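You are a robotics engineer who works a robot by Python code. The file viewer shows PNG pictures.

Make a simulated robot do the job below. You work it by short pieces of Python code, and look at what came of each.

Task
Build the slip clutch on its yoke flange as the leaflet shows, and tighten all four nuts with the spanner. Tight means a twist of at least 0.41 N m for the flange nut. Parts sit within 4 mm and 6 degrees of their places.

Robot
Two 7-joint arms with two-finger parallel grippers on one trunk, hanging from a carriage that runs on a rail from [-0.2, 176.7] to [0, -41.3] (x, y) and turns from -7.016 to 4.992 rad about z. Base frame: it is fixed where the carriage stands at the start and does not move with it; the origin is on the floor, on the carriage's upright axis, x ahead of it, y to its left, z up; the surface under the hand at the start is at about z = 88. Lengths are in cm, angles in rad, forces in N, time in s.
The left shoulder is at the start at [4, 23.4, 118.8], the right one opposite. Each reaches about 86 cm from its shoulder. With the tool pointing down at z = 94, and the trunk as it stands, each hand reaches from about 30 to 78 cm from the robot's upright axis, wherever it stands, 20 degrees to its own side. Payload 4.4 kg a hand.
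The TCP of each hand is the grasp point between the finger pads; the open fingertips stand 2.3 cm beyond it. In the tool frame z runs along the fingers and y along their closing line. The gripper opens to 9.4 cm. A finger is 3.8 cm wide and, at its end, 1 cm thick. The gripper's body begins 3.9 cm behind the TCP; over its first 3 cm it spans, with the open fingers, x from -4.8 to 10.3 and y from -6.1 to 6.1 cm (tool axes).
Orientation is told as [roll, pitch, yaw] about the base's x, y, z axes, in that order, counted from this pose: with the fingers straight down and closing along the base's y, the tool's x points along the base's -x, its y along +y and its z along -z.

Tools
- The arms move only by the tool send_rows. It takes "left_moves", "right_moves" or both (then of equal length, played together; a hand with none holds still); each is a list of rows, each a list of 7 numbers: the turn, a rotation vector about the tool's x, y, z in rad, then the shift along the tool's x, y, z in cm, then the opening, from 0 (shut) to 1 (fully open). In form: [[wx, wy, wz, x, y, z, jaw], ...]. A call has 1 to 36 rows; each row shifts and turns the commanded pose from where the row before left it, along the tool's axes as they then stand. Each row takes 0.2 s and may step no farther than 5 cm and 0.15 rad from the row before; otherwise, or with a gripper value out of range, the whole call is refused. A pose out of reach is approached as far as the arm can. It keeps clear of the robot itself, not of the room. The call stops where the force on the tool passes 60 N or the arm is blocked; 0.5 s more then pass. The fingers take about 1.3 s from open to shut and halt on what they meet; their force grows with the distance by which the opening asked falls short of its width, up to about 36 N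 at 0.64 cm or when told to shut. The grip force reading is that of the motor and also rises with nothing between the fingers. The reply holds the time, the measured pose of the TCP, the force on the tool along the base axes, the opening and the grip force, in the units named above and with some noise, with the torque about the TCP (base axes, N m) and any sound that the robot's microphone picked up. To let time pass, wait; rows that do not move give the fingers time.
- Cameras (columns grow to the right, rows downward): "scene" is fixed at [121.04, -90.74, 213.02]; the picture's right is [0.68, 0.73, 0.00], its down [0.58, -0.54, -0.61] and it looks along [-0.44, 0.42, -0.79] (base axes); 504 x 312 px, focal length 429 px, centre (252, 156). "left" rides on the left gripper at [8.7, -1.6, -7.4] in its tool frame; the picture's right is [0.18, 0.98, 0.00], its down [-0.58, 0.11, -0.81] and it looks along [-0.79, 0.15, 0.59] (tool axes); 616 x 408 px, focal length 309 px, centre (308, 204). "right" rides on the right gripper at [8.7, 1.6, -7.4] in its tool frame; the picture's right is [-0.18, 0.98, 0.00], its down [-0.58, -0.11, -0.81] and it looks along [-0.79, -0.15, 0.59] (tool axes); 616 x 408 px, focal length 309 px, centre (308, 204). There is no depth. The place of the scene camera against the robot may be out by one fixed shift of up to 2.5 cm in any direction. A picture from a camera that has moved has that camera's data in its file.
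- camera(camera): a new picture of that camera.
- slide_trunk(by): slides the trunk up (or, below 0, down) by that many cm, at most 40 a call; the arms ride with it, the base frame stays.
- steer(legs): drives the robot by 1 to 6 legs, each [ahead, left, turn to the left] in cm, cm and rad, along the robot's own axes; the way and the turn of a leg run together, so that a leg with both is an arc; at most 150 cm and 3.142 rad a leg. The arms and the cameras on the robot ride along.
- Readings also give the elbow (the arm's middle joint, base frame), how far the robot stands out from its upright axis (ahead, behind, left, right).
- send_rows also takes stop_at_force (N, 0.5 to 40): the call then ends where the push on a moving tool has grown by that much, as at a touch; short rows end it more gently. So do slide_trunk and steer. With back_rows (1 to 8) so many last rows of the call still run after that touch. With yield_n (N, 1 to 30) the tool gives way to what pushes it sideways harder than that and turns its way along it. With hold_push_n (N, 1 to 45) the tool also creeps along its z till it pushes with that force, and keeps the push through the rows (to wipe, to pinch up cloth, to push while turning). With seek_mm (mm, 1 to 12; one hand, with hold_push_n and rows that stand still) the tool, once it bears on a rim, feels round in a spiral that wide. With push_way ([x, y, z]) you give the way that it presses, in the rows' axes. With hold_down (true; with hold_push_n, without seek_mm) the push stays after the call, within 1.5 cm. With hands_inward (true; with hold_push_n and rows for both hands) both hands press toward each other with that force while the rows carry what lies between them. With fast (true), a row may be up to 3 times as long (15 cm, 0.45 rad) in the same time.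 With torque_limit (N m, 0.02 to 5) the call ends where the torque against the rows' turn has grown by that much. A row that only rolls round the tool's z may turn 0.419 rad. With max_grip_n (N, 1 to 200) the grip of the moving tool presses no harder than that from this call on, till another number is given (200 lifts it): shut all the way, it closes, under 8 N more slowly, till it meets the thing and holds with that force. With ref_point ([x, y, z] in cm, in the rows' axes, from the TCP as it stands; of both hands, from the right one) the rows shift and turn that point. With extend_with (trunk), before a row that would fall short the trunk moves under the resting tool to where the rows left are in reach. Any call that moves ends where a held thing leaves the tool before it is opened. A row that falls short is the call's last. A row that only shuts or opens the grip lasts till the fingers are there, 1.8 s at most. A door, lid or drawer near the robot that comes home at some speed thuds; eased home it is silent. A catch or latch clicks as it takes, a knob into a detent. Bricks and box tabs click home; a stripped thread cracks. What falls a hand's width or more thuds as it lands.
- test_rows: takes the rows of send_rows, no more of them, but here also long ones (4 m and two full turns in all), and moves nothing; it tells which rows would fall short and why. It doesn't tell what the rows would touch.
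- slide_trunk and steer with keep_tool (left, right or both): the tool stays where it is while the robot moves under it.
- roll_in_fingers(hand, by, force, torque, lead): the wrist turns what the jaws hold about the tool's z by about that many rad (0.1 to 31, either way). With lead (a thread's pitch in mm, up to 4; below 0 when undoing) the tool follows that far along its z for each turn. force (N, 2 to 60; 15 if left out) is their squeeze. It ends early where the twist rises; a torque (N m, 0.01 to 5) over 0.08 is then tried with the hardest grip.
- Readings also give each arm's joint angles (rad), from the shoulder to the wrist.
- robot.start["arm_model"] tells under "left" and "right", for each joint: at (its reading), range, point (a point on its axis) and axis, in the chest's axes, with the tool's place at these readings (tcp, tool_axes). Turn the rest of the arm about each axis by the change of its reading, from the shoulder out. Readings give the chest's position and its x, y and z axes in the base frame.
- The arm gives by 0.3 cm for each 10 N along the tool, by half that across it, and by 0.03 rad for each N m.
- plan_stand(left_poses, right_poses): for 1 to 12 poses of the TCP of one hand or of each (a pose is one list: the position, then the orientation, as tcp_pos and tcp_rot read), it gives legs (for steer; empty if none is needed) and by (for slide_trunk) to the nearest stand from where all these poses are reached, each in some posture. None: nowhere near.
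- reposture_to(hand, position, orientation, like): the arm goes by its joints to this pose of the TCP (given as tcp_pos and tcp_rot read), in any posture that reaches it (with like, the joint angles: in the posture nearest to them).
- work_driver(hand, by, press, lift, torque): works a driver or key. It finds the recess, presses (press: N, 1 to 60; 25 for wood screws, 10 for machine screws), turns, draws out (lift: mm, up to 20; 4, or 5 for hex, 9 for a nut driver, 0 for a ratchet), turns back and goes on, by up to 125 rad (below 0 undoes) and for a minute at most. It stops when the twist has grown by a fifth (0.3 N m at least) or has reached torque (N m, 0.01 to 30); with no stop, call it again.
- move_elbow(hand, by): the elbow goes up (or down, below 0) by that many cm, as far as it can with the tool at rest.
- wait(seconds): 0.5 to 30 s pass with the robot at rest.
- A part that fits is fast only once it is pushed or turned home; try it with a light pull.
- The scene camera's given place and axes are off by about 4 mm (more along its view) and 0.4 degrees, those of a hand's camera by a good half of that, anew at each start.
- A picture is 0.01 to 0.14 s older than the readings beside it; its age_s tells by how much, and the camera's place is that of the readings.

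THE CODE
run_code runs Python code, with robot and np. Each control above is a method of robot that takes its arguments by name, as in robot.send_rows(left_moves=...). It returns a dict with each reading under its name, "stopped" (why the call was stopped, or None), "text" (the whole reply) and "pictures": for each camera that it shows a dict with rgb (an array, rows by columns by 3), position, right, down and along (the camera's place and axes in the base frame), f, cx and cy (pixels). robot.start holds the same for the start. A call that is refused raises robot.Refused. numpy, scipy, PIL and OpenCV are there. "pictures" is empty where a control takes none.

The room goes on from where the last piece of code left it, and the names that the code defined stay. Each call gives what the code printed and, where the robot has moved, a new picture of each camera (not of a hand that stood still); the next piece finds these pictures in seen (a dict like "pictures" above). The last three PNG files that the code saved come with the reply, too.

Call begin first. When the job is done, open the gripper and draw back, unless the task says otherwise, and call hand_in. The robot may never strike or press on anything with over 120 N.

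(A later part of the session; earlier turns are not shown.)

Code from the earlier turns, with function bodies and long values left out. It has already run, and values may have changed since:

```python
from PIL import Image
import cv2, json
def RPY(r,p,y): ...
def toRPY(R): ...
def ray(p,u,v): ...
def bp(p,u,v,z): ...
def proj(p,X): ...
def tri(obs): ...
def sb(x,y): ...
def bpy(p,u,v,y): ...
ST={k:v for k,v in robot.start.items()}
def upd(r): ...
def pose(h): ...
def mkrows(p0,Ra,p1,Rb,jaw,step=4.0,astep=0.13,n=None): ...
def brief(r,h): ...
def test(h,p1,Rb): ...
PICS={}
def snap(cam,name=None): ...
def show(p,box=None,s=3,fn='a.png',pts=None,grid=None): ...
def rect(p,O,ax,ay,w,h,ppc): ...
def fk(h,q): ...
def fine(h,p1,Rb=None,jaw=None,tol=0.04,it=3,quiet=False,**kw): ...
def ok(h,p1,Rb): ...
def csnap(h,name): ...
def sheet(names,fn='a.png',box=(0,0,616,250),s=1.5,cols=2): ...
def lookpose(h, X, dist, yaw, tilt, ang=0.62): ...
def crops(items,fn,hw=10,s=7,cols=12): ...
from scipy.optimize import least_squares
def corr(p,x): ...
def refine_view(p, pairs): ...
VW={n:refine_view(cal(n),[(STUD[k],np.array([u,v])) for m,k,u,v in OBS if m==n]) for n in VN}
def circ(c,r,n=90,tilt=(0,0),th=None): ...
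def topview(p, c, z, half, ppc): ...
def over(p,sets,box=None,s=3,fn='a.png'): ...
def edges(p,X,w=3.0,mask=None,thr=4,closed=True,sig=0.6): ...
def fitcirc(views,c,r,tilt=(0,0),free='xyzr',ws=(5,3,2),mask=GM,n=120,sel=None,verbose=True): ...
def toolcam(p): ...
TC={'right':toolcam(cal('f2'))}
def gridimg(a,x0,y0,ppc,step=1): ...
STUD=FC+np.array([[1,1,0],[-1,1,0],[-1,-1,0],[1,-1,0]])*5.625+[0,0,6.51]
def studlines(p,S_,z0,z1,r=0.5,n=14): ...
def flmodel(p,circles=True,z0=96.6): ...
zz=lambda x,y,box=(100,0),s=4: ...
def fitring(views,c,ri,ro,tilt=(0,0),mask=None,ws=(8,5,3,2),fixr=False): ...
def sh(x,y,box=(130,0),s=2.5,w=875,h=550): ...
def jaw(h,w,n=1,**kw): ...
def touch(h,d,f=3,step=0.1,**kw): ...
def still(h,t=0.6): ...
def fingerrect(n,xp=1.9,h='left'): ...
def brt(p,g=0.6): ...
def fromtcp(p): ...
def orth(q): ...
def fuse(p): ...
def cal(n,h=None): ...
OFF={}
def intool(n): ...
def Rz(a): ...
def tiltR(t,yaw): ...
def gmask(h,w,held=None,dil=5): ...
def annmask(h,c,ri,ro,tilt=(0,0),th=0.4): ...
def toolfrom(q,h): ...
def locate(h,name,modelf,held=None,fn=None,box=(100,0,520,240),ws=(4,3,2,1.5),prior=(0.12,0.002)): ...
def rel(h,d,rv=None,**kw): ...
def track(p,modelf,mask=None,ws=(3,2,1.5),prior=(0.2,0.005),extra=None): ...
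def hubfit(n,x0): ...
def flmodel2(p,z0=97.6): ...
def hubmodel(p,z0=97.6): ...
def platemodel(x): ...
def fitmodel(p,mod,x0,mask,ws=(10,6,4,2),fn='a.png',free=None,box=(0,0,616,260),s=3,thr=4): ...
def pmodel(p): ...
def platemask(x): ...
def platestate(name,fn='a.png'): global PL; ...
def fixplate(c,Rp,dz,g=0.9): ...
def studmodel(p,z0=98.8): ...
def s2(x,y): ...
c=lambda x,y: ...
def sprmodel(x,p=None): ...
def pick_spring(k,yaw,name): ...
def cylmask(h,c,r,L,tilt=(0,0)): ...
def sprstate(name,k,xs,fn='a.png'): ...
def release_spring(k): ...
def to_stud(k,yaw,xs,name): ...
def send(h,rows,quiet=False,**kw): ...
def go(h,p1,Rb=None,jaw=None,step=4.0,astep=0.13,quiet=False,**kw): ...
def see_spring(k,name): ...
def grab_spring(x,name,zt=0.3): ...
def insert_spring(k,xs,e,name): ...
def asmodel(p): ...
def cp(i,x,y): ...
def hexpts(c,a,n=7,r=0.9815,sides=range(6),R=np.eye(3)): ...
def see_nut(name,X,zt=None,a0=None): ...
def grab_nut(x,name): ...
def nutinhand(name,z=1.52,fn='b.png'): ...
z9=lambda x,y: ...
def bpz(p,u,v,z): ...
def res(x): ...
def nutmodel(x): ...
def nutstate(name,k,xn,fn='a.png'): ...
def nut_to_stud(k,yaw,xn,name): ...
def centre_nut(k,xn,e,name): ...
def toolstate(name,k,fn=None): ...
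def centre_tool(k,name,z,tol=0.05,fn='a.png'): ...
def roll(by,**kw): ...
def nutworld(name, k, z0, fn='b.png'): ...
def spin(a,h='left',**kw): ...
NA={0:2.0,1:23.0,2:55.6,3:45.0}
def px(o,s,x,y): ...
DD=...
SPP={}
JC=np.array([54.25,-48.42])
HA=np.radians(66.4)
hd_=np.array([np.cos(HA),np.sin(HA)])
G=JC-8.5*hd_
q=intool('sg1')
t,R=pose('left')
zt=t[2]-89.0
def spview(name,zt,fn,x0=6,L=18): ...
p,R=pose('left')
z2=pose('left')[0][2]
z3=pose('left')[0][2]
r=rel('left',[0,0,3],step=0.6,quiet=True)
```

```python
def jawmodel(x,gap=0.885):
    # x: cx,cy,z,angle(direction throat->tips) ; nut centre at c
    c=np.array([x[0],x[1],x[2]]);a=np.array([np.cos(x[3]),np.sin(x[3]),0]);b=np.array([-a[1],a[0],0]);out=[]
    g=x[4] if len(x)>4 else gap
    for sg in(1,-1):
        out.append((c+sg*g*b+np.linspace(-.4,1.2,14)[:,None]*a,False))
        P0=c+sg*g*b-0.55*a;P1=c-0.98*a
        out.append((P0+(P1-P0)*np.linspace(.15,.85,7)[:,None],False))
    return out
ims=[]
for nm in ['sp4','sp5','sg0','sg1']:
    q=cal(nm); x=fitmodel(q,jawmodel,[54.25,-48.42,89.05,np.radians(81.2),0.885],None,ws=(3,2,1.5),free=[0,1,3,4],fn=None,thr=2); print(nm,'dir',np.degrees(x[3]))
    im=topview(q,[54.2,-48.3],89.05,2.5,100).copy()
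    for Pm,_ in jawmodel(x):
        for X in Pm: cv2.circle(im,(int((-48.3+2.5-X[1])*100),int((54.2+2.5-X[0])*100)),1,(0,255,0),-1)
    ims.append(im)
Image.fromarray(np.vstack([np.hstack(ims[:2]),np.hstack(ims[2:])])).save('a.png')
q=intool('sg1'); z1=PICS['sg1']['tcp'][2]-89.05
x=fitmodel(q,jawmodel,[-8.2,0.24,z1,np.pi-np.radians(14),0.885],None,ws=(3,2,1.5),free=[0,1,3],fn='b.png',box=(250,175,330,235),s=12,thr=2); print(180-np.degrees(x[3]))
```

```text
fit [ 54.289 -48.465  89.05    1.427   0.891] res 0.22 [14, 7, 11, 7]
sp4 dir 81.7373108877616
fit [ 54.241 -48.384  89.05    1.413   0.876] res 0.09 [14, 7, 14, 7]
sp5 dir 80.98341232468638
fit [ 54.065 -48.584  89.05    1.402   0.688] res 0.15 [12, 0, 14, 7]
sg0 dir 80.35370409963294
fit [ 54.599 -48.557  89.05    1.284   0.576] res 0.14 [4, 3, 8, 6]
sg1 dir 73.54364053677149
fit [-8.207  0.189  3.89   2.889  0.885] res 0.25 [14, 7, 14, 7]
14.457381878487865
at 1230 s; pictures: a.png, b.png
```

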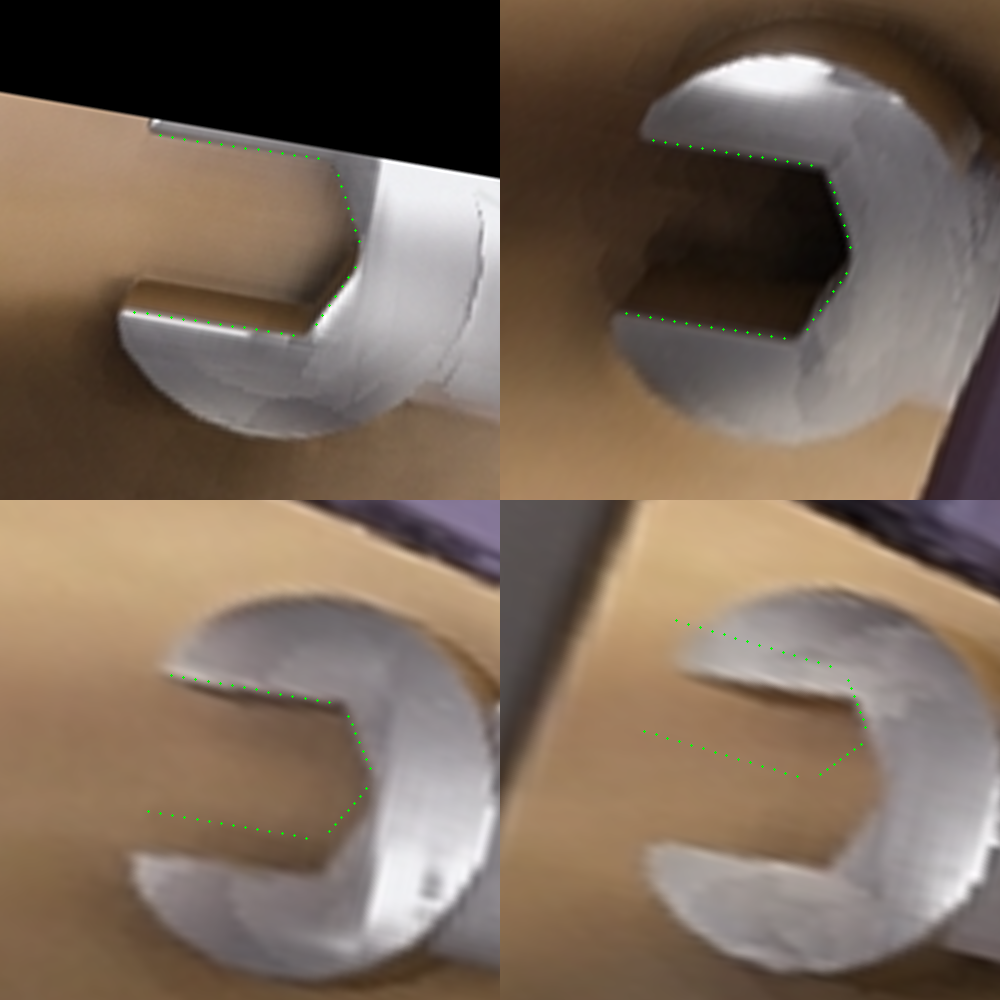

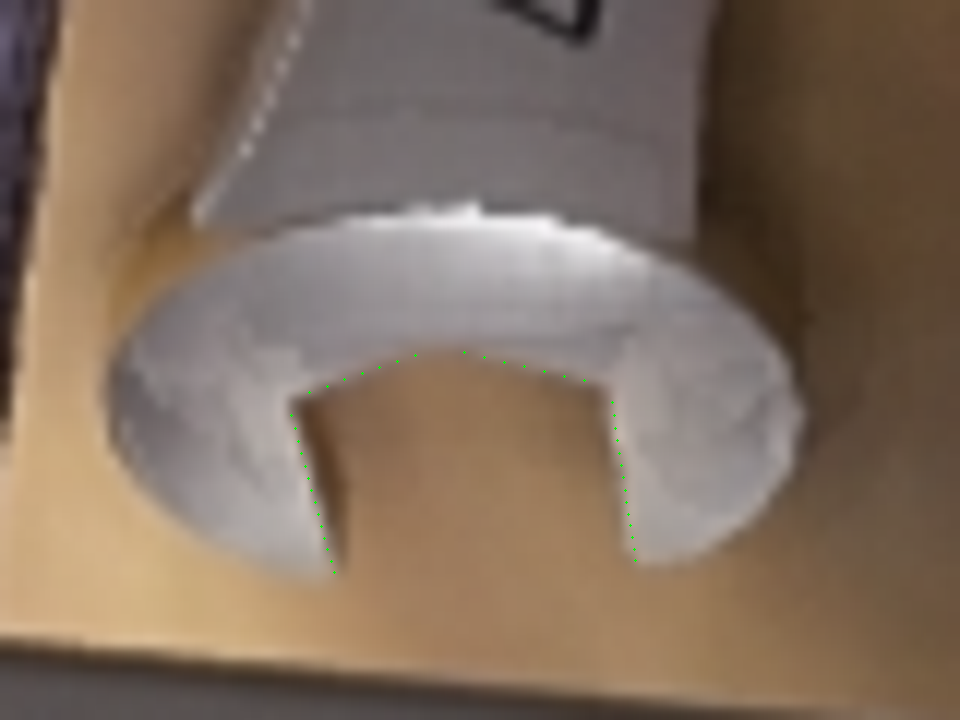

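```python
DD['sg0']=((180,0),4,dict(A=(416,593),B=(406,524),C=(447,503),D=(496,519),E=(505,591)))
DD['sg1']=((250,175),12,dict(A=(338,582),B=(294,400),C=(447,350),D=(610,385),E=(637,562)))
nms=[n for n in DD if 'A' in DD[n][2]];keys='ABCDE'
def resid(y):
    out=[];z=y[10]
    for i,n in enumerate(nms):
        q=dict(cal(n));dp=y[11+3*i:14+3*i];q['position']=q['position']+dp;o,s,d=DD[n]
        for j,k in enumerate(keys): out.append((proj(q,[y[2*j],y[2*j+1],z])-px(o,s,*d[k]))/0.5)
        out.append(dp/0.09)
    return np.concatenate(out)
y0=np.r_[np.concatenate([SPP[k][:2] for k in keys]),89.0,np.zeros(3*len(nms))]
so=least_squares(resid,y0);y=so.x;cov=np.linalg.inv(so.jac.T@so.jac)
print(y[:10].reshape(5,2).round(3),'z',y[10],'+-',np.sqrt(cov[10,10]));print(dict(zip(nms,y[11:].reshape(-1,3).round(2).tolist())),so.cost)
Pq=y[:10].reshape(5,2);print('gap',np.linalg.norm(Pq[1]-Pq[3]),np.linalg.norm(Pq[0]-Pq[4]))
i=nms.index('sg1');z1=PICS['sg1']['tcp'][2]+y[13+3*i]-y[10];print('z in tool sg1',z1)
q=intool('sg1')
for zz_ in (z1,):
    x=fitmodel(q,jawmodel,[-8.2-(zz_-3.89)*1.5,0.2,zz_,np.pi-np.radians(14),0.9],None,ws=(3,2,1.5),free=[0,1,3,4],fn=None,thr=2); print(180-np.degrees(x[3]))
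print(PICS['sg1']['tcp'],PICS['sg2']['tcp'],PICS['sg3']['tcp'],PICS['sg4']['tcp'])
print([ (PICS[n]['position']-PICS[n]['tcp']).round(2) for n in ('sg1','sg2','sg3','sg4')])
```

```text
[[ 55.17  -47.075]
 [ 54.842 -48.976]
 [ 53.92  -49.238]
 [ 53.084 -48.693]
 [ 53.36  -46.803]] z 88.74990597604312 +- 0.07737919390253298
{'sp4': [-0.11, 0.13, 0.02], 'sp5': [0.03, -0.04, -0.02], 'sp2': [-0.04, -0.07, -0.01], 'sp3': [0.01, -0.04, -0.03], 'sg0': [0.1, 0.03, 0.03], 'sg1': [0.01, -0.01, 0.01]} 15.502646922885983
gap 1.7812209646756494 1.8306063899667246
z in tool sg1 4.200882104923707
fit [-8.63   0.231  4.201  2.893  0.888] res 0.01 [14, 7, 14, 7]
14.264152128940935
[ 50.83 -56.43  92.94] [ 50.4  -57.    91.85] [ 50.62 -57.12  90.26] [ 50.36 -56.92  90.5 ]
[array([-1.99, -8.47,  7.35]), array([-1.95, -8.54,  7.53]), array([-2.03, -8.5 ,  7.31]), array([-2.04, -8.63,  7.18])]
at 1230 s; pictures: none, as the robot has not moved
```

```python
JX=np.array([-9.35,0.30,2.10]); JA=np.radians(15.05)   # seat centre at the jaw's underside
def spmask():
    m=np.zeros((408,616),np.uint8)
    Pp=np.array([[x,y,z] for x in(-7,6) for y in(-1.3,1.3) for z in(1.4,2.3)])
    cv2.fillConvexPoly(m,cv2.convexHull(np.round(proj(TC['left'],Pp)).astype(np.int32)),1);return m
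def asmodel2(p):
    M=[]
    for k,S_ in enumerate(STUD):
        M.append((circ(S_,0.34,20),True))
        d=p['position'][:2]-S_[:2];a=np.arctan2(d[1],d[0])
        M.append((circ([S_[0],S_[1],101.76],1.23,th=a+np.linspace(-.9,.9,14)),False))
    return M+asmodel(p)[12:]
def adir(psi): return np.array([np.cos(psi+JA),np.sin(psi+JA),0]),np.array([-np.sin(psi+JA),np.cos(psi+JA),0])
def sp_tcp(k,psi,s,zb,lat=0):
    a,b=adir(psi);J=np.r_[STUD[k][:2],zb]-s*a+lat*b
    return J-RPY(0,0,psi)@JX
def spstate(k,name='w',fn='a.png'):
    t,R=locate('left',name,asmodel2,spmask(),ws=(6,4,3,2,1.5),prior=(0.12,0.002))
    psi=toRPY(R)[2];a,b=adir(psi);J=t+R@JX;d=J-STUD[k]
    print('  jaw short %.3f lateral %.3f underside z %.3f dir %.1f  read-vis'%(-d@a,d@b,J[2],np.degrees(psi+JA)%60),(pose('left')[0]-t).round(2))
    if fn: over(VW[name],[m[0] for m in asmodel2(VW[name])],(60,40,560,260),3.4,fn)
    return -d@a,d@b,J[2]
print(len(asmodel(VW['n3'])),[len(m[0]) for m in asmodel(VW['n3'])])
p,R=pose('left'); r=go('left',[p[0]+1,p[1],111],quiet=True)
psi=np.radians(NA[1])-JA; R=RPY(0,0,psi)
T=sp_tcp(1,psi,3.0,106.5)+OFF['left']; print(T)
r=go('left',[50,-42,111],RPY(0,0,0.9),quiet=True)
r=go('left',[T[0],T[1],111],R,quiet=True)
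r=go('left',T,R,step=1.5); print(r['left_joint angles'],r['left_elbow'])
spstate(1)
```

```text
15 [5, 5, 20, 5, 5, 20, 5, 5, 20, 5, 5, 20, 60, 90, 100]
[ 42.435 -21.337 108.72 ]
left t 1235.4 pos [42.39, -21.3, 108.71] rot [0.005, -0.002, 0.143] F [0.7, 0.1, -0.8] T [0.02, 0.05, -0.01] w 1.71 g 35.7 STOP: None
[1.831, 1.073, -1.99, 2.307, 1.534, -1.354, 1.55] [34.33, 9.53, 132.43]
w tool(vis) [ 42.282 -21.423 108.407] rpy [ 0.005 -0.     0.141] read [ 42.56 -21.27 108.64] res 0.23 n 93
  jaw short 2.970 lateral 0.200 underside z 106.309 dir 23.1  read-vis [0.28 0.15 0.23]
at 1236 s; pictures: scene, left, a.png
```

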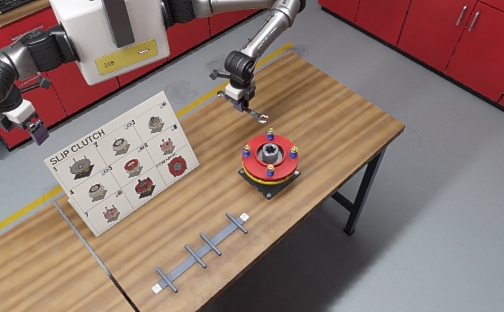

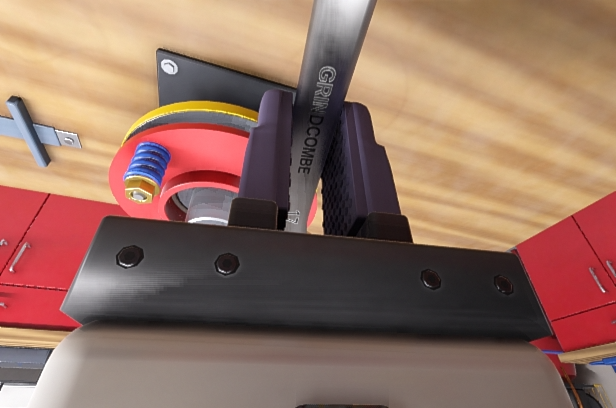

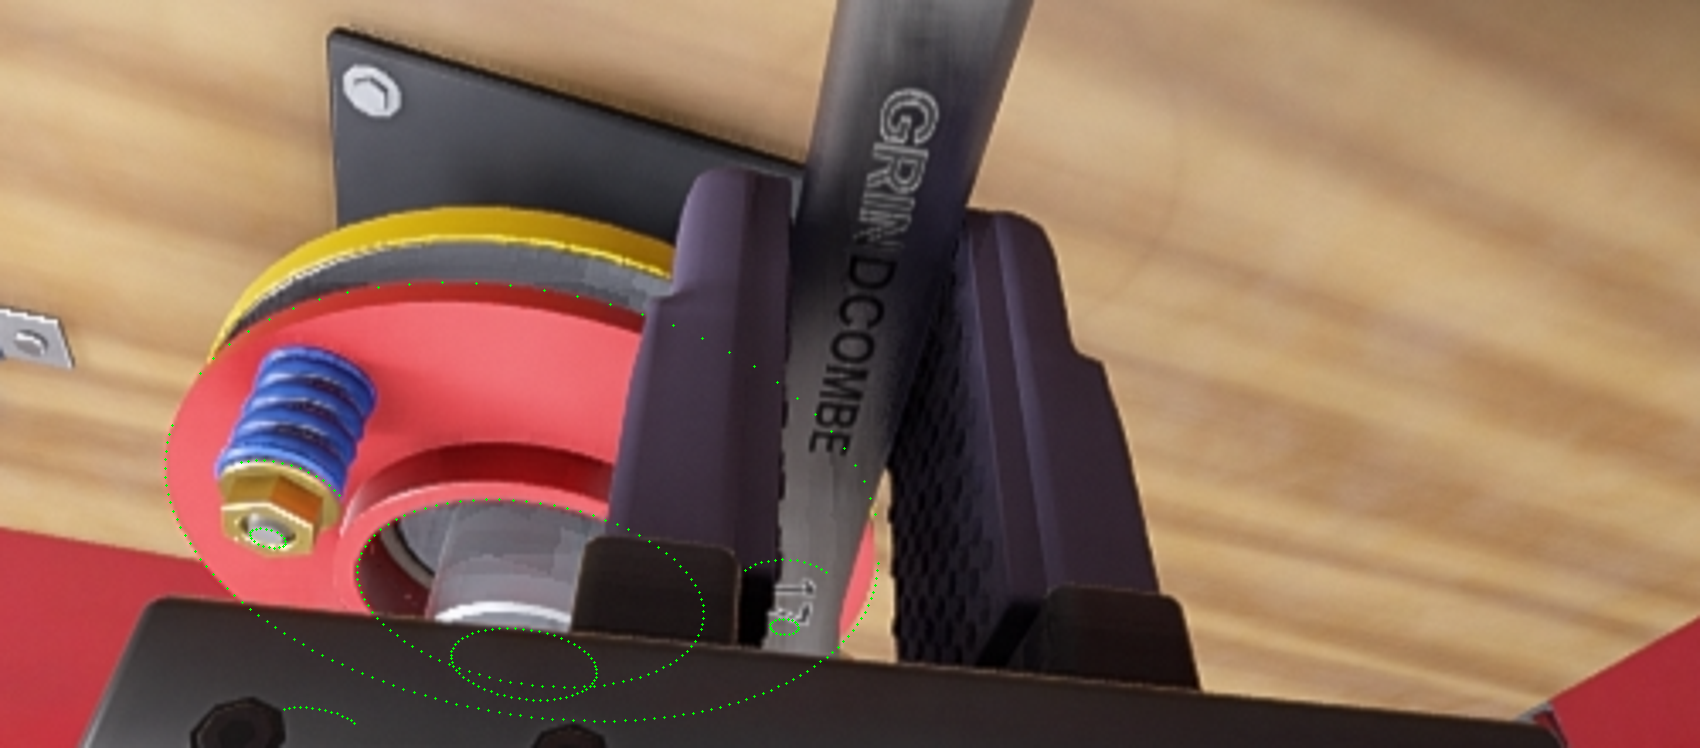

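```python
def meas(n=3):
    F=[];T=[];Pp=[]
    for i in range(n):
        r=upd(robot.wait(seconds=0.5));F.append(r['left_wrist_force']);T.append(r['left_torque']);Pp.append(r['left_tcp_pos'])
    return np.mean(F,0),np.mean(T,0),np.mean(Pp,0)
def stepw(d=(0,0,0),dpsi=0,n=1,**kw):
    # shift the jaw's seat by d (world) and turn by dpsi (world z) about it
    R=RPY(0,0,toRPY(pose('left')[1])[2]);dt=R.T@np.array(d,float)/n
    rows=[[0,0,-dpsi/n,*map(float,dt),0]]*n
    if dpsi: kw['ref_point']=[float(JX[0]),float(JX[1]),0]
    return send('left',rows,quiet=True,**kw)
OF=np.array([0.2,0.15,0.23])
T=sp_tcp(1,psi,-1.6,106.0)+OF
r=go('left',T,RPY(0,0,psi),step=1.5,quiet=True)
T=sp_tcp(1,psi,-1.6,103.5)+OF
r=go('left',T,RPY(0,0,psi),step=0.5,quiet=True,stop_at_force=3)
spstate(1)
F0,T0,P0=meas(6);print(F0.round(2),T0.round(3))
for i in range(22):
    stepw([0,0,-0.06]);F,Tq,Pp=meas(2);Rr=pose('left')[1];ty=(Rr.T@(Tq-T0))[1]
    print(i,Pp.round(2),(F-F0).round(1),'Ty %.3f'%ty)
    if abs(ty)>0.11: break
spstate(1)
```

```text
w tool(vis) [ 46.7   -19.734 105.487] rpy [-0.001  0.009  0.141] read [ 46.88 -19.63 105.73] res 0.25 n 107
  jaw short -1.732 lateral 0.005 underside z 103.302 dir 23.1  read-vis [0.18 0.1  0.24]
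[ 0.05  0.15 -1.22] [ 0.008  0.015 -0.005]
0 [ 46.88 -19.63 105.68] [-0.4  0.2 -0.5] Ty 0.012
1 [ 46.85 -19.72 105.73] [-0.2  0.2  0.2] Ty -0.008
2 [ 46.84 -19.72 105.68] [ 0.6  0.1 -0.4] Ty -0.026
3 [ 46.95 -19.76 105.61] [-0.4 -0.2 -0.4] Ty 0.002
4 [ 46.89 -19.73 105.55] [-0.4 -0.4  0.2] Ty -0.019
5 [ 46.88 -19.74 105.5 ] [-1.   0.3 -0.3] Ty 0.017
6 [ 46.86 -19.76 105.4 ] [ 0.  -0.4 -0.4] Ty 0.001
7 [ 46.93 -19.69 105.25] [ 0.8 -0.  -0.1] Ty -0.024
8 [ 46.94 -19.69 105.24] [0.3 0.4 1.2] Ty -0.060
9 [ 46.91 -19.84 105.27] [-0.4  0.3  3.5] Ty -0.245
w tool(vis) [ 46.762 -19.872 104.929] rpy [-0.001  0.003  0.141] read [ 46.91 -19.84 105.27] res 0.24 n 102
  jaw short -1.749 lateral -0.148 underside z 102.805 dir 23.1  read-vis [0.15 0.03 0.34]
at 1257 s; pictures: scene, left, a.png
```

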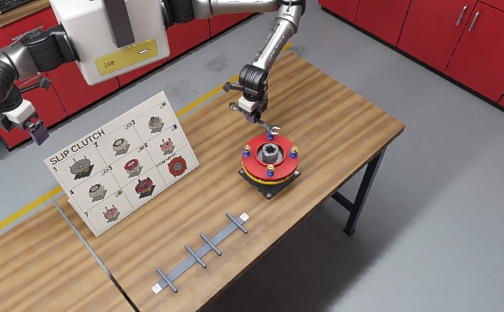

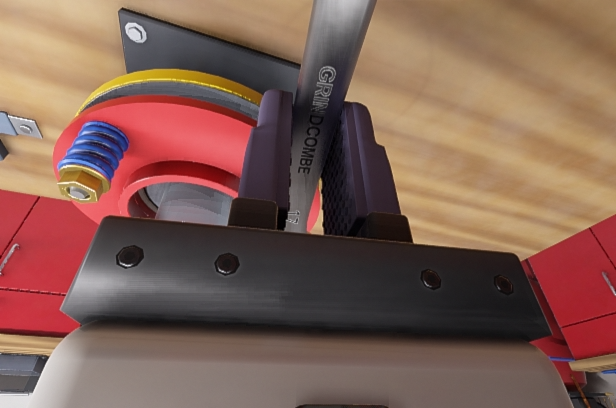

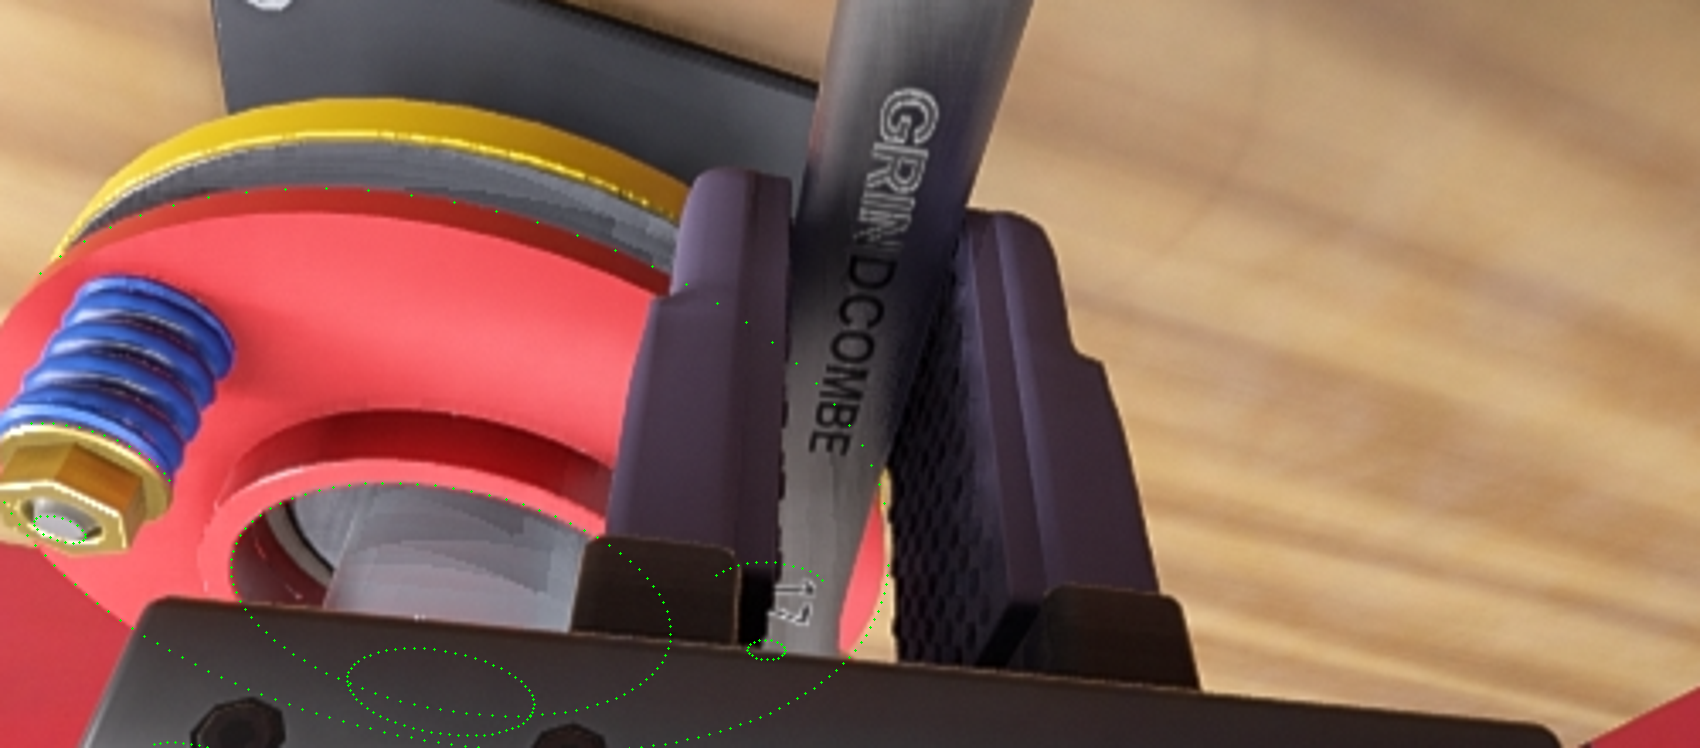

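```python
def sp_align(k,psi,s,zb=102.08,it=5,tol=0.05):
    for i in range(it):
        s_,l_,z_=spstate(k,fn=None)
        ps=toRPY(pose('left')[1])[2];dp=(psi-ps+np.pi)%(2*np.pi)-np.pi
        if abs(l_)<tol and abs(z_-zb)<0.07 and abs(dp)<0.012 and abs(s_-s)<0.2: break
        a,b=adir(psi)
        if i<it-1: stepw(0.9*((s_-s)*a-l_*b+[0,0,zb-z_]),dp if abs(dp)>0.008 else 0,n=2)
    return s_,l_,z_
stepw([0,0,0.6],n=2)
r=go('left',sp_tcp(1,psi,3.0,103.5)+OF,RPY(0,0,psi),step=1.5,quiet=True)
r=go('left',sp_tcp(1,psi,3.0,102.1)+OF,RPY(0,0,psi),step=0.4,quiet=True,stop_at_force=3)
s_,l_,z_=sp_align(1,psi,2.5)
```

```text
w tool(vis) [ 42.222 -21.616 104.07 ] rpy [-0.002  0.     0.137] read [ 42.43 -21.49 104.45] res 0.22 n 24
  jaw short 3.116 lateral -0.026 underside z 101.969 dir 22.9  read-vis [0.21 0.13 0.38]
w tool(vis) [ 42.777 -21.328 104.165] rpy [-0.002  0.001  0.136] read [ 43.02 -21.3  104.47] res 0.23 n 28
  jaw short 2.494 lateral 0.020 underside z 102.059 dir 22.9  read-vis [0.24 0.03 0.31]
at 1262 s; pictures: scene, left
```

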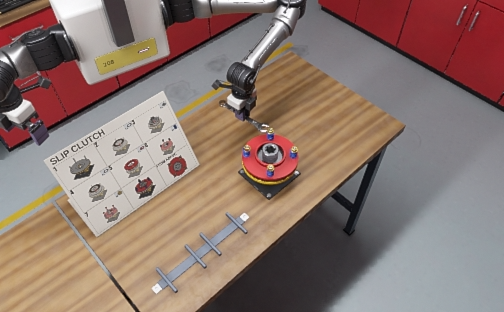

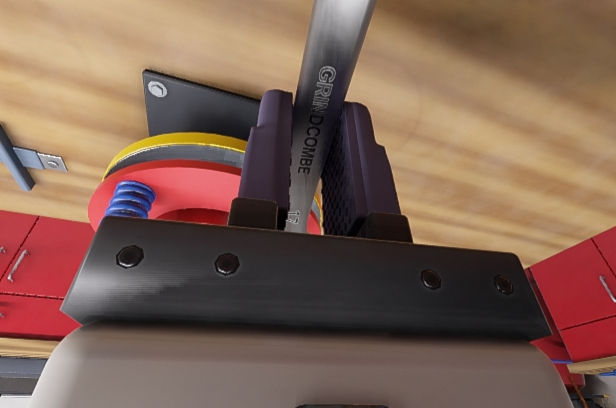

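```python
def load(n=2):
    F,Tq,Pp=meas(n);R=pose('left')[1];ps=toRPY(R)[2];a,b=adir(ps);F=F-F0;Tq=Tq-T0
    rj=-(R@JX)/100          # from seat to TCP
    M=Tq+np.cross(rj,F)     # moment on the tool about the seat
    return np.array([F@a,F@b,F[2]]),Tq,M,Pp,ps
def sp_insert(k,psi,s,upto=-0.35,fmax=3.5,ds=0.15):
    a,b=adir(psi)
    while s>upto:
        stepw(a*ds);s-=ds
        f,Tq,M,Pp,ps=load(2)
        print('s %.2f'%s,'F(a,b,z)',f.round(1),'Tz %.2f'%Tq[2],'Tb %.2f'%(Tq@b),Pp.round(2))
        if f[0]<-fmax or abs(Tq[2])>0.4 or abs(Tq@b)>0.3: break
    return s
F0,T0,P0=meas(8);print(F0.round(2),T0.round(3))
s=sp_insert(1,psi,s_)
spstate(1)
```

```text
[ 0.02  0.14 -1.32] [0.004 0.021 0.008]
s 2.34 F(a,b,z) [0.3 0.3 0.3] Tz -0.02 Tb -0.02 [ 43.19 -21.15 104.46]
s 2.19 F(a,b,z) [-0.1 -0.3  0.2] Tz 0.00 Tb 0.01 [ 43.3  -21.14 104.4 ]
s 2.04 F(a,b,z) [-0.  -0.4  0.4] Tz 0.01 Tb -0.04 [ 43.36 -21.14 104.42]
s 1.89 F(a,b,z) [ 0.2  0.2 -0.3] Tz 0.00 Tb -0.00 [ 43.48 -20.96 104.46]
s 1.74 F(a,b,z) [-1.7 -0.3  0.7] Tz -0.12 Tb -0.02 [ 43.5  -20.93 104.42]
s 1.59 F(a,b,z) [ 0.7 -1.8 -0.5] Tz -0.15 Tb -0.01 [ 43.84 -20.91 104.35]
s 1.44 F(a,b,z) [-0.3 -2.  -0.6] Tz -0.23 Tb -0.01 [ 43.97 -20.84 104.4 ]
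s 1.29 F(a,b,z) [-0.5 -2.5 -0. ] Tz -0.25 Tb 0.01 [ 44.07 -20.8  104.6 ]
s 1.14 F(a,b,z) [-0.9 -3.2 -0.7] Tz -0.24 Tb -0.01 [ 44.2  -20.73 104.33]
s 0.99 F(a,b,z) [-0.7 -1.8  0.1] Tz -0.27 Tb 0.01 [ 44.27 -20.66 104.35]
s 0.84 F(a,b,z) [-0.5 -1.9 -0. ] Tz -0.25 Tb -0.03 [ 44.5  -20.7  104.52]
s 0.69 F(a,b,z) [-0.9 -3.3  0.2] Tz -0.23 Tb -0.02 [ 44.75 -20.54 104.3 ]
s 0.54 F(a,b,z) [-0.1 -2.4 -0. ] Tz -0.26 Tb -0.03 [ 44.74 -20.48 104.31]
s 0.39 F(a,b,z) [-0.5 -1.2 -0.3] Tz -0.18 Tb 0.02 [ 44.93 -20.54 104.4 ]
s 0.24 F(a,b,z) [ 0.3 -1.9 -0.8] Tz -0.16 Tb 0.03 [ 44.89 -20.46 104.5 ]
s 0.09 F(a,b,z) [-0.8 -0.9  0.1] Tz -0.18 Tb 0.01 [ 45.14 -20.23 104.56]
s -0.06 F(a,b,z) [-0.3 -1.6  0. ] Tz -0.17 Tb -0.04 [ 45.24 -20.33 104.32]
s -0.21 F(a,b,z) [-3.  -1.6 -0.2] Tz -0.21 Tb 0.03 [ 45.24 -20.3  104.35]
s -0.36 F(a,b,z) [-7.6 -2.3  1.1] Tz -0.29 Tb 0.02 [ 45.22 -20.32 104.57]
w tool(vis) [ 45.086 -20.414 104.147] rpy [0.002 0.001 0.129] read [ 45.22 -20.32 104.57] res 0.28 n 74
  jaw short 0.025 lateral -0.094 underside z 102.039 dir 22.4  read-vis [0.13 0.09 0.42]
at 1295 s; pictures: scene, left, a.png
```

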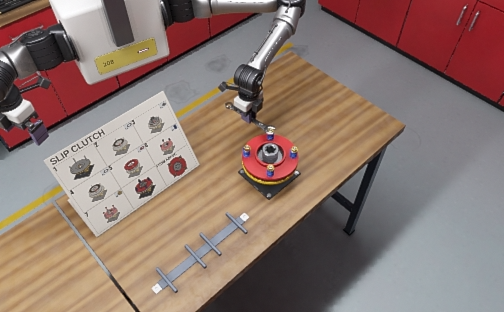

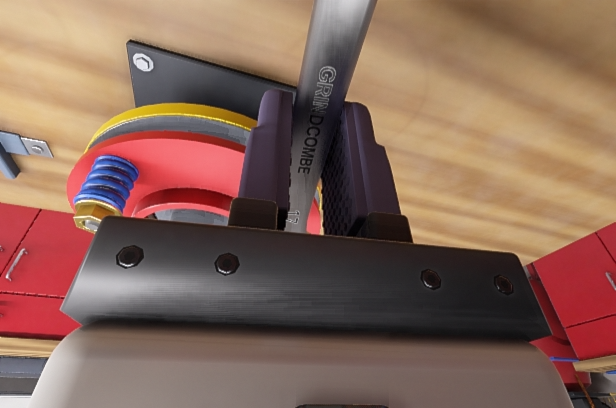

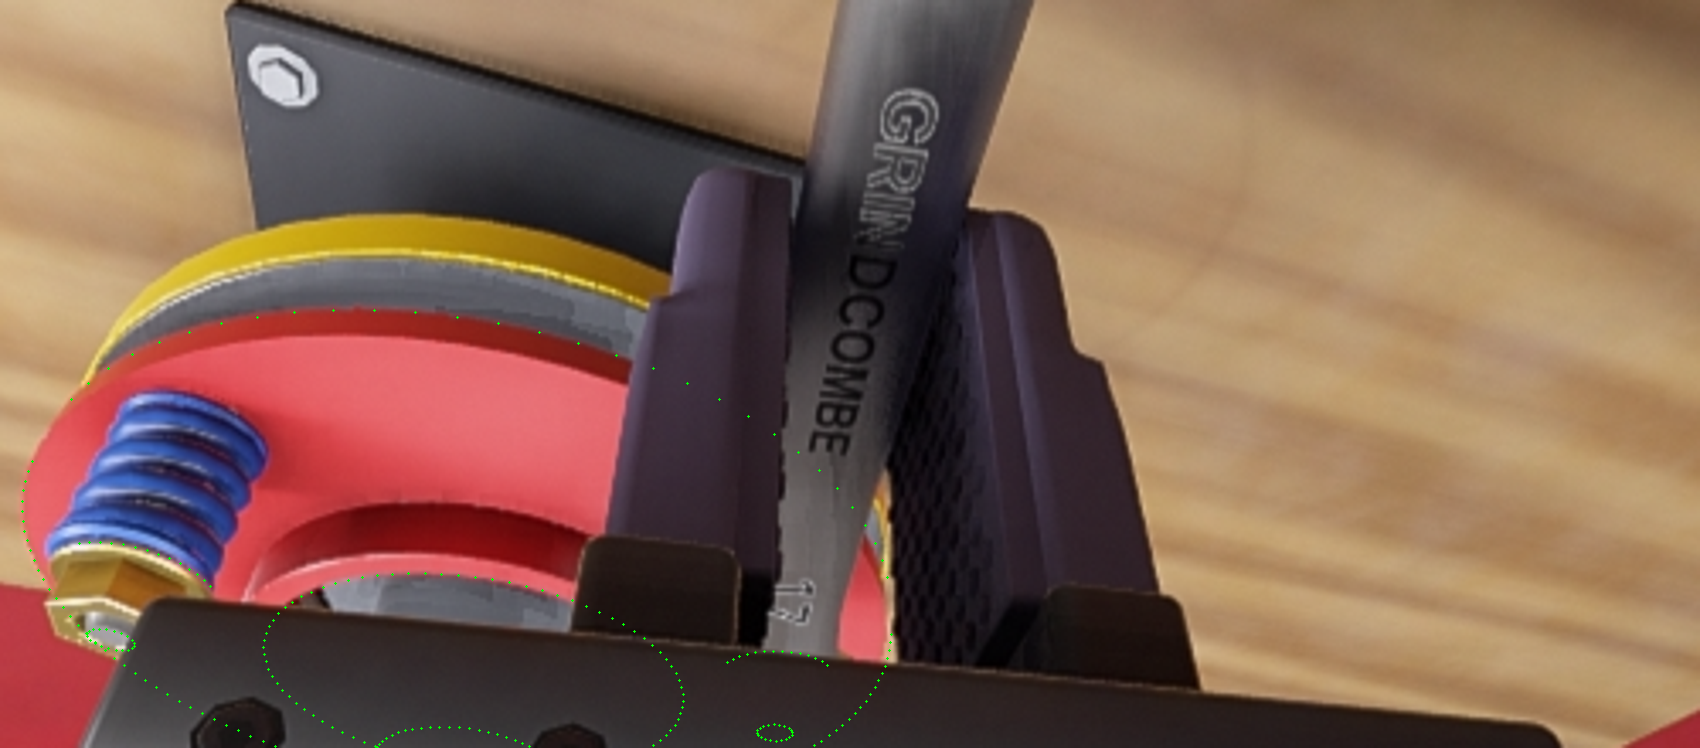

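```python
JX=np.array([-9.35,0.42,2.10])
a,b=adir(psi)
stepw(-0.2*a-0.1*b)
f,Tq,M,Pp,ps=load(4);print(f.round(1),Tq.round(2),M.round(2))
LOG={k:[] for k in range(4)}
def sp_turn(k,target=0.6,nmax=15,d=0.035):
    for i in range(nmax):
        stepw(dpsi=-d)
        f,Tq,M,Pp,ps=load(3);LOG[k].append((ps,M[2]))
        print('psi %.1f'%np.degrees(ps),'F(a,b,z)',f.round(1),'Tz %.2f'%Tq[2],'Mz %.2f'%M[2],'Mxy',M[:2].round(2),'w',ST['left_width'],[l for l in ST.get('text','').split('\n') if 'sound' in l or 'heard' in l])
        if M[2]>target or np.abs(f).max()>14: break
    return M[2]
sp_turn(1,0.5,10)
```

```text
[-4.2 -0.2  0.1] [-0.04  0.05 -0.11] [ 0.   -0.02 -0.01]
psi 5.7 F(a,b,z) [-6.9  0.2  0.8] Tz -0.13 Mz -0.01 Mxy [-0.01 -0.05] w 1.71 []
psi 3.7 F(a,b,z) [-3.9 -0.6  0. ] Tz -0.08 Mz 0.05 Mxy [-0. -0.] w 1.71 []
psi 1.8 F(a,b,z) [-4.7  0.1  0.7] Tz -0.07 Mz 0.02 Mxy [ 0.02 -0.02] w 1.71 []
psi -0.3 F(a,b,z) [-3.3 -1.2 -1.6] Tz -0.18 Mz 0.00 Mxy [-0.02 -0.09] w 1.71 []
psi -2.2 F(a,b,z) [-2.9 -1.2 -0. ] Tz -0.11 Mz 0.06 Mxy [ 0.01 -0.03] w 1.71 []
psi -4.5 F(a,b,z) [-3.2 -0.   0.5] Tz -0.06 Mz 0.01 Mxy [ 0.01 -0.01] w 1.71 []
psi -6.2 F(a,b,z) [-4.1 -1.3  0.6] Tz -0.13 Mz 0.07 Mxy [-0.01  0.01] w 1.71 []
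psi -8.3 F(a,b,z) [-2.9 -1.3  0.4] Tz -0.14 Mz 0.03 Mxy [ 0.02 -0.02] w 1.71 []
psi -10.2 F(a,b,z) [-3.9  0.1  0.5] Tz -0.06 Mz 0.01 Mxy [-0.02  0.  ] w 1.71 []
psi -12.6 F(a,b,z) [-3.  -2.2 -0.7] Tz -0.19 Mz 0.06 Mxy [ 0.   -0.08] w 1.71 []
at 1319 s; pictures: scene, left
```

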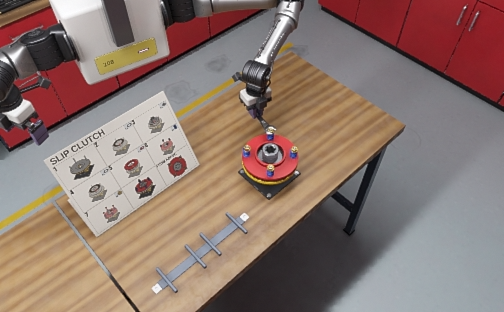

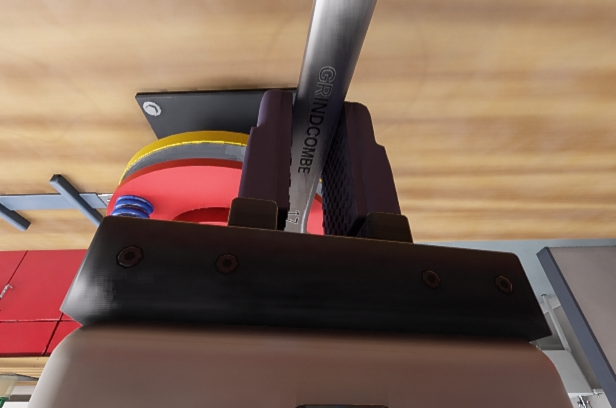

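```python
sp_turn(1,0.5,14,d=0.05)
print(ST['left_joint angles'],ST['left_elbow'])
```

```text
psi -15.3 F(a,b,z) [-1.5 -1.1 -0.6] Tz -0.16 Mz -0.03 Mxy [ 0.01 -0.  ] w 1.71 []
psi -17.9 F(a,b,z) [-2.1 -1.2 -0.8] Tz -0.15 Mz -0.00 Mxy [ 0.01 -0.05] w 1.71 []
psi -21.3 F(a,b,z) [-2.  -2.1 -0.6] Tz -0.19 Mz 0.04 Mxy [ 0.02 -0.03] w 1.71 []
psi -23.8 F(a,b,z) [-3.2 -2.4 -0.7] Tz -0.15 Mz 0.13 Mxy [ 0.02 -0.08] w 1.71 []
psi -26.5 F(a,b,z) [-0.2 -1.5 -2.2] Tz -0.09 Mz 0.05 Mxy [ 0.01 -0.03] w 1.71 []
psi -29.5 F(a,b,z) [-0.7 -2.2 -2.4] Tz -0.06 Mz 0.15 Mxy [-0.02 -0.01] w 1.71 []
psi -32.1 F(a,b,z) [-2.7 -0.9 -1.6] Tz -0.04 Mz 0.10 Mxy [ 0.02 -0.01] w 1.71 []
psi -35.5 F(a,b,z) [-2.8 -2.6 -1.4] Tz -0.19 Mz 0.10 Mxy [-0.03 -0.07] w 1.71 []
psi -38.1 F(a,b,z) [-1.2 -1.9 -1.1] Tz -0.09 Mz 0.11 Mxy [-0.06 -0.03] w 1.71 []
psi -40.7 F(a,b,z) [-1.3 -1.7 -0. ] Tz -0.08 Mz 0.10 Mxy [-0.    0.02] w 1.71 []
psi -43.9 F(a,b,z) [-2.9 -2.  -0.3] Tz -0.07 Mz 0.17 Mxy [ 0.04 -0.06] w 1.71 []
psi -46.6 F(a,b,z) [-2.6 -1.4 -0.4] Tz -0.06 Mz 0.11 Mxy [-0.03 -0.05] w 1.71 []
psi -49.4 F(a,b,z) [-2.3 -1.6  0.5] Tz -0.07 Mz 0.12 Mxy [ 0.04 -0.07] w 1.71 []
psi -52.3 F(a,b,z) [-2.4 -1.7  0.7] Tz -0.05 Mz 0.15 Mxy [ 0.09 -0.03] w 1.71 []
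[1.773, 1.241, -2.054, 2.072, 1.487, -1.286, 0.106] [29.78, 13.39, 130.21]
at 1348 s; pictures: scene, left
```

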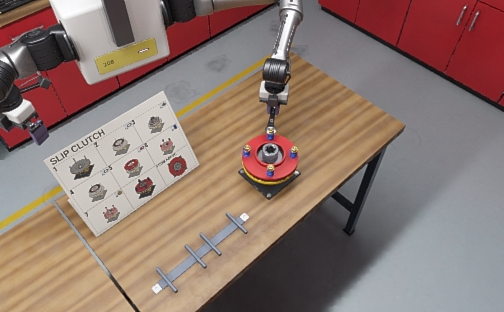

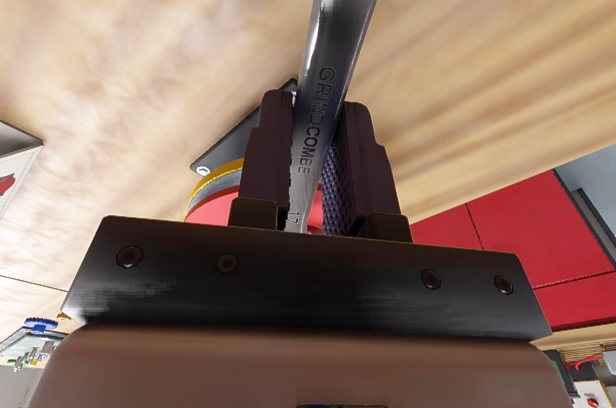

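```python
def sp_sweep(k,psi_end,target=0.6,chunk=0.2,per=0.007,n=4,guard=3.5):
    f=np.array([-2.5,0,0]);Tz=0
    while True:
        ps=toRPY(pose('left')[1])[2];rem=(ps-psi_end+0.5)%(2*np.pi)-0.5
        if rem<0.015: return None
        d=min(chunk,rem);a,b=adir(ps-d/2)
        corr_=a*np.clip((f[0]+2.5)*0.012,-.06,.06)+np.array([0,0,np.clip(f[2]*0.015,-.04,.04)-d*0.15/6.283])+b*np.clip(Tz*0.15,-.05,.05)
        r=stepw(corr_,-d,n=min(36,int(np.ceil(d/per))),stop_at_force=guard)
        f,Tq,M,Pp,ps=load(n);LOG[k].append((ps,M[2]));Tz=Tq[2]
        print('psi %.1f'%np.degrees(ps),'F(a,b,z)',f.round(1),'Tz %.2f'%Tq[2],'Mz %.2f'%M[2],'Mxy',M[:2].round(2),'z %.2f'%Pp[2],'w',ST['left_width'],'j',ST['left_joint angles'][5:],'elb',ST['left_elbow'][2])
        if M[2]>target or np.abs(f).max()>12 or r['stopped']: return M[2]
sp_sweep(1,np.radians(-140),0.5)
spstate(1)
```

```text
left t 1351.2 pos [49.19, -11.14, 104.52] rot [0.0, 0.001, -0.989] F [0.0, -0.6, -2.4] T [0.1, 0.08, 0.03] w 1.71 g 35.9 STOP: stopped in row 13 (left hand): the force on the tool changed by as much as was asked; the commanded pose now lies on the row's line, as far along as the tool got
psi -56.9 F(a,b,z) [-0.6  1.2 -0.3] Tz 0.10 Mz -0.00 Mxy [-0.02 -0.02] z 104.68 w 1.71 j [-1.292, 0.01] elb 129.99
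w tool(vis) [ 48.814 -11.252 104.447] rpy [ 0.002  0.004 -0.993] read [ 48.99 -11.05 104.68] res 0.25 n 8
  jaw short 0.005 lateral -0.040 underside z 102.306 dir 18.2  read-vis [0.18 0.2  0.23]
at 1354 s; pictures: scene, left, a.png
```

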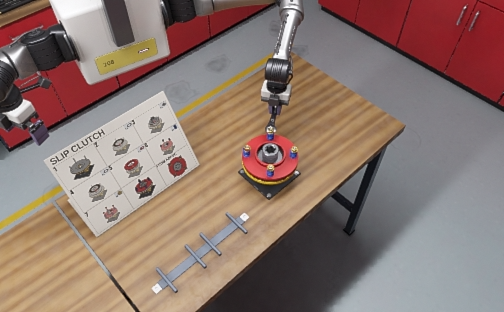

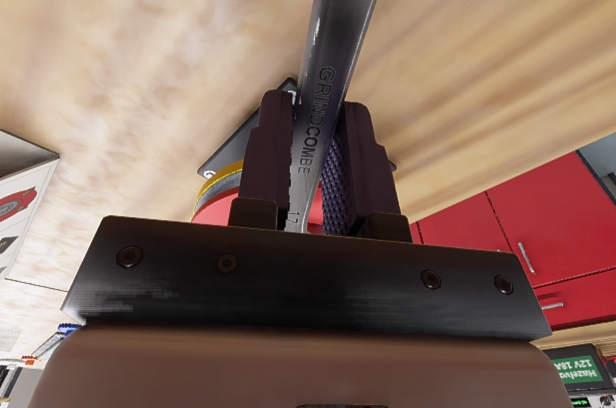

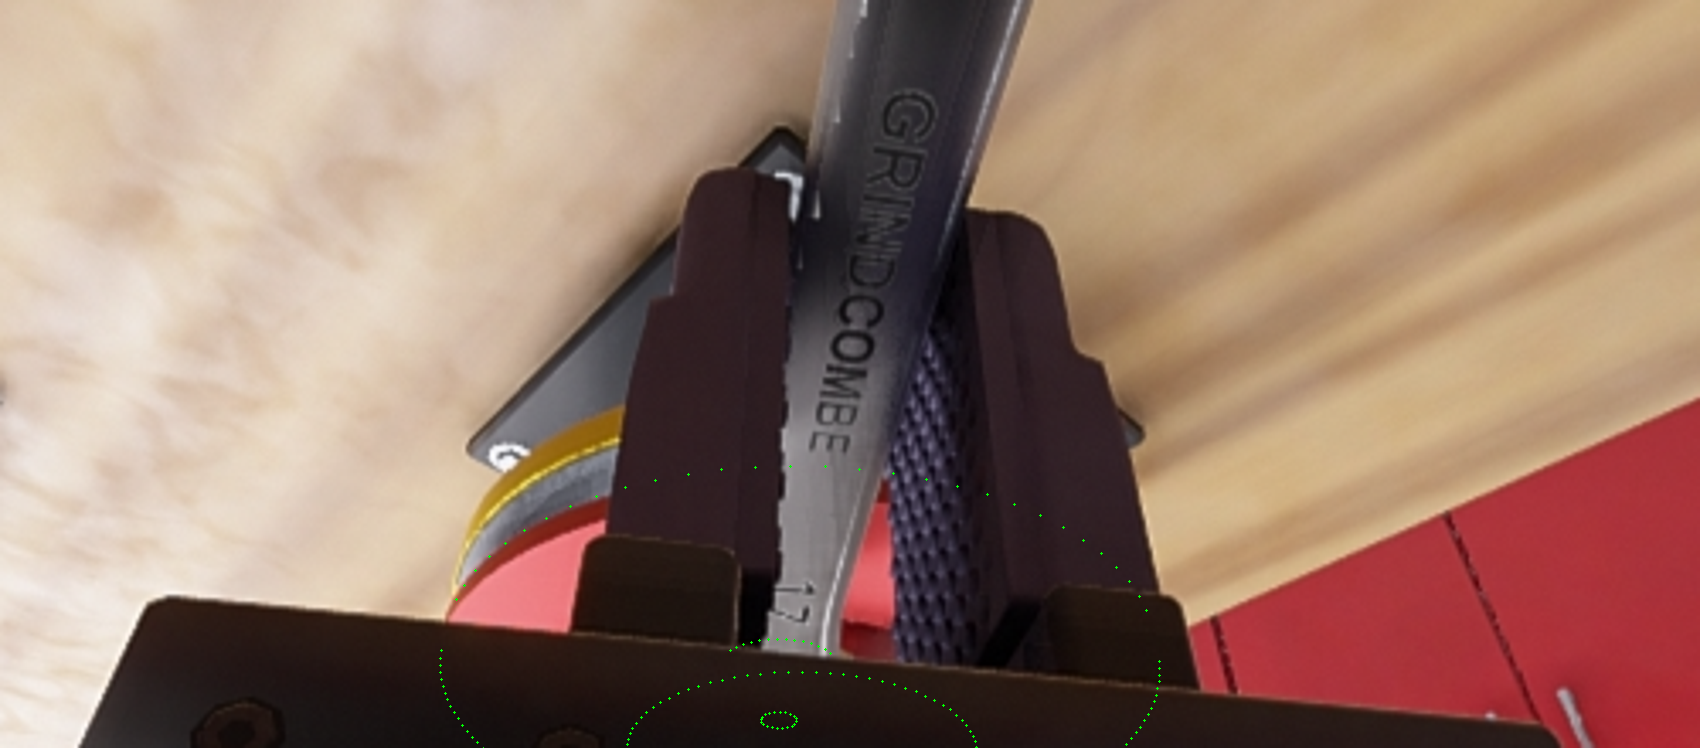

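```python
def sp_seat(nmax=8):
    for i in range(nmax):
        stepw([0,0,-0.06]);f,Tq,M,Pp,ps=load(2);a,b=adir(ps-JA)
        print('  down',f.round(1),'Tb %.2f'%(Tq@b),Pp.round(2))
        if Tq@b<-0.13: break
    stepw([0,0,0.08])
sp_seat()
sp_sweep(1,np.radians(-140),0.5,guard=6)
spstate(1)
```

```text
down [-1.   2.1  0.8] Tb -0.05 [ 48.98 -11.05 104.65]
  down [0.1 0.2 0.2] Tb 0.01 [ 49.08 -11.11 104.45]
  down [ 0.7  0.1 -0.2] Tb -0.01 [ 49.06 -11.12 104.44]
  down [-0.3  1.1  0.4] Tb -0.03 [ 49.08 -11.11 104.43]
  down [0.1 1.  0.4] Tb -0.06 [ 49.08 -11.11 104.42]
  down [0.  1.4 2.9] Tb -0.23 [ 49.09 -11.01 104.26]
psi -68.6 F(a,b,z) [-0.5  0.6  2.3] Tz 0.17 Mz 0.12 Mxy [ 0.04 -0.04] z 104.25 w 1.71 j [-1.279, -0.251] elb 130.33
psi -80.4 F(a,b,z) [-0.6  1.4  1.4] Tz 0.26 Mz 0.14 Mxy [0.05 0.05] z 104.39 w 1.71 j [-1.279, -0.51] elb 129.96
psi -92.3 F(a,b,z) [-0.1  1.6  1.2] Tz 0.28 Mz 0.14 Mxy [-0.05 -0.15] z 104.36 w 1.71 j [-1.267, -0.757] elb 130.37
psi -103.6 F(a,b,z) [0.  1.4 2.7] Tz 0.38 Mz 0.24 Mxy [ 0.07 -0.01] z 104.11 w 1.71 j [-1.264, -0.991] elb 130.04
psi -115.0 F(a,b,z) [-2.2  2.1  0.7] Tz 0.41 Mz 0.27 Mxy [-0.04  0.01] z 104.29 w 1.71 j [-1.255, -1.21] elb 130.57
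psi -126.3 F(a,b,z) [-1.7  3.9  0.5] Tz 0.52 Mz 0.19 Mxy [0.07 0.1 ] z 104.34 w 1.71 j [-1.257, -1.428] elb 130.26
psi -138.3 F(a,b,z) [-2.2  2.2  0. ] Tz 0.48 Mz 0.33 Mxy [-0.03  0.05] z 104.34 w 1.72 j [-1.262, -1.639] elb 130.14
left t 1422.1 pos [61.32, -12.44, 104.27] rot [-0.002, 0.012, -2.446] F [1.9, 0.4, -1.3] T [0.08, 0.01, 0.45] w 1.71 g 35.9 STOP: stopped in row 5 (left hand): the force on the tool changed by as much as was asked; the commanded pose now lies on the row's line, as far along as the tool got
psi -140.1 F(a,b,z) [-2.2  1.4 -0.1] Tz 0.26 Mz 0.18 Mxy [ 0.03 -0.06] z 104.22 w 1.71 j [-1.257, -1.672] elb 130.35
w tool(vis) [ 61.283 -12.477 104.025] rpy [-0.003  0.009 -2.447] read [ 61.34 -12.45 104.22] res 0.23 n 109
  jaw short 0.082 lateral 0.036 underside z 101.835 dir 54.9  read-vis [0.06 0.03 0.19]
at 1425 s; pictures: scene, left, a.png
```

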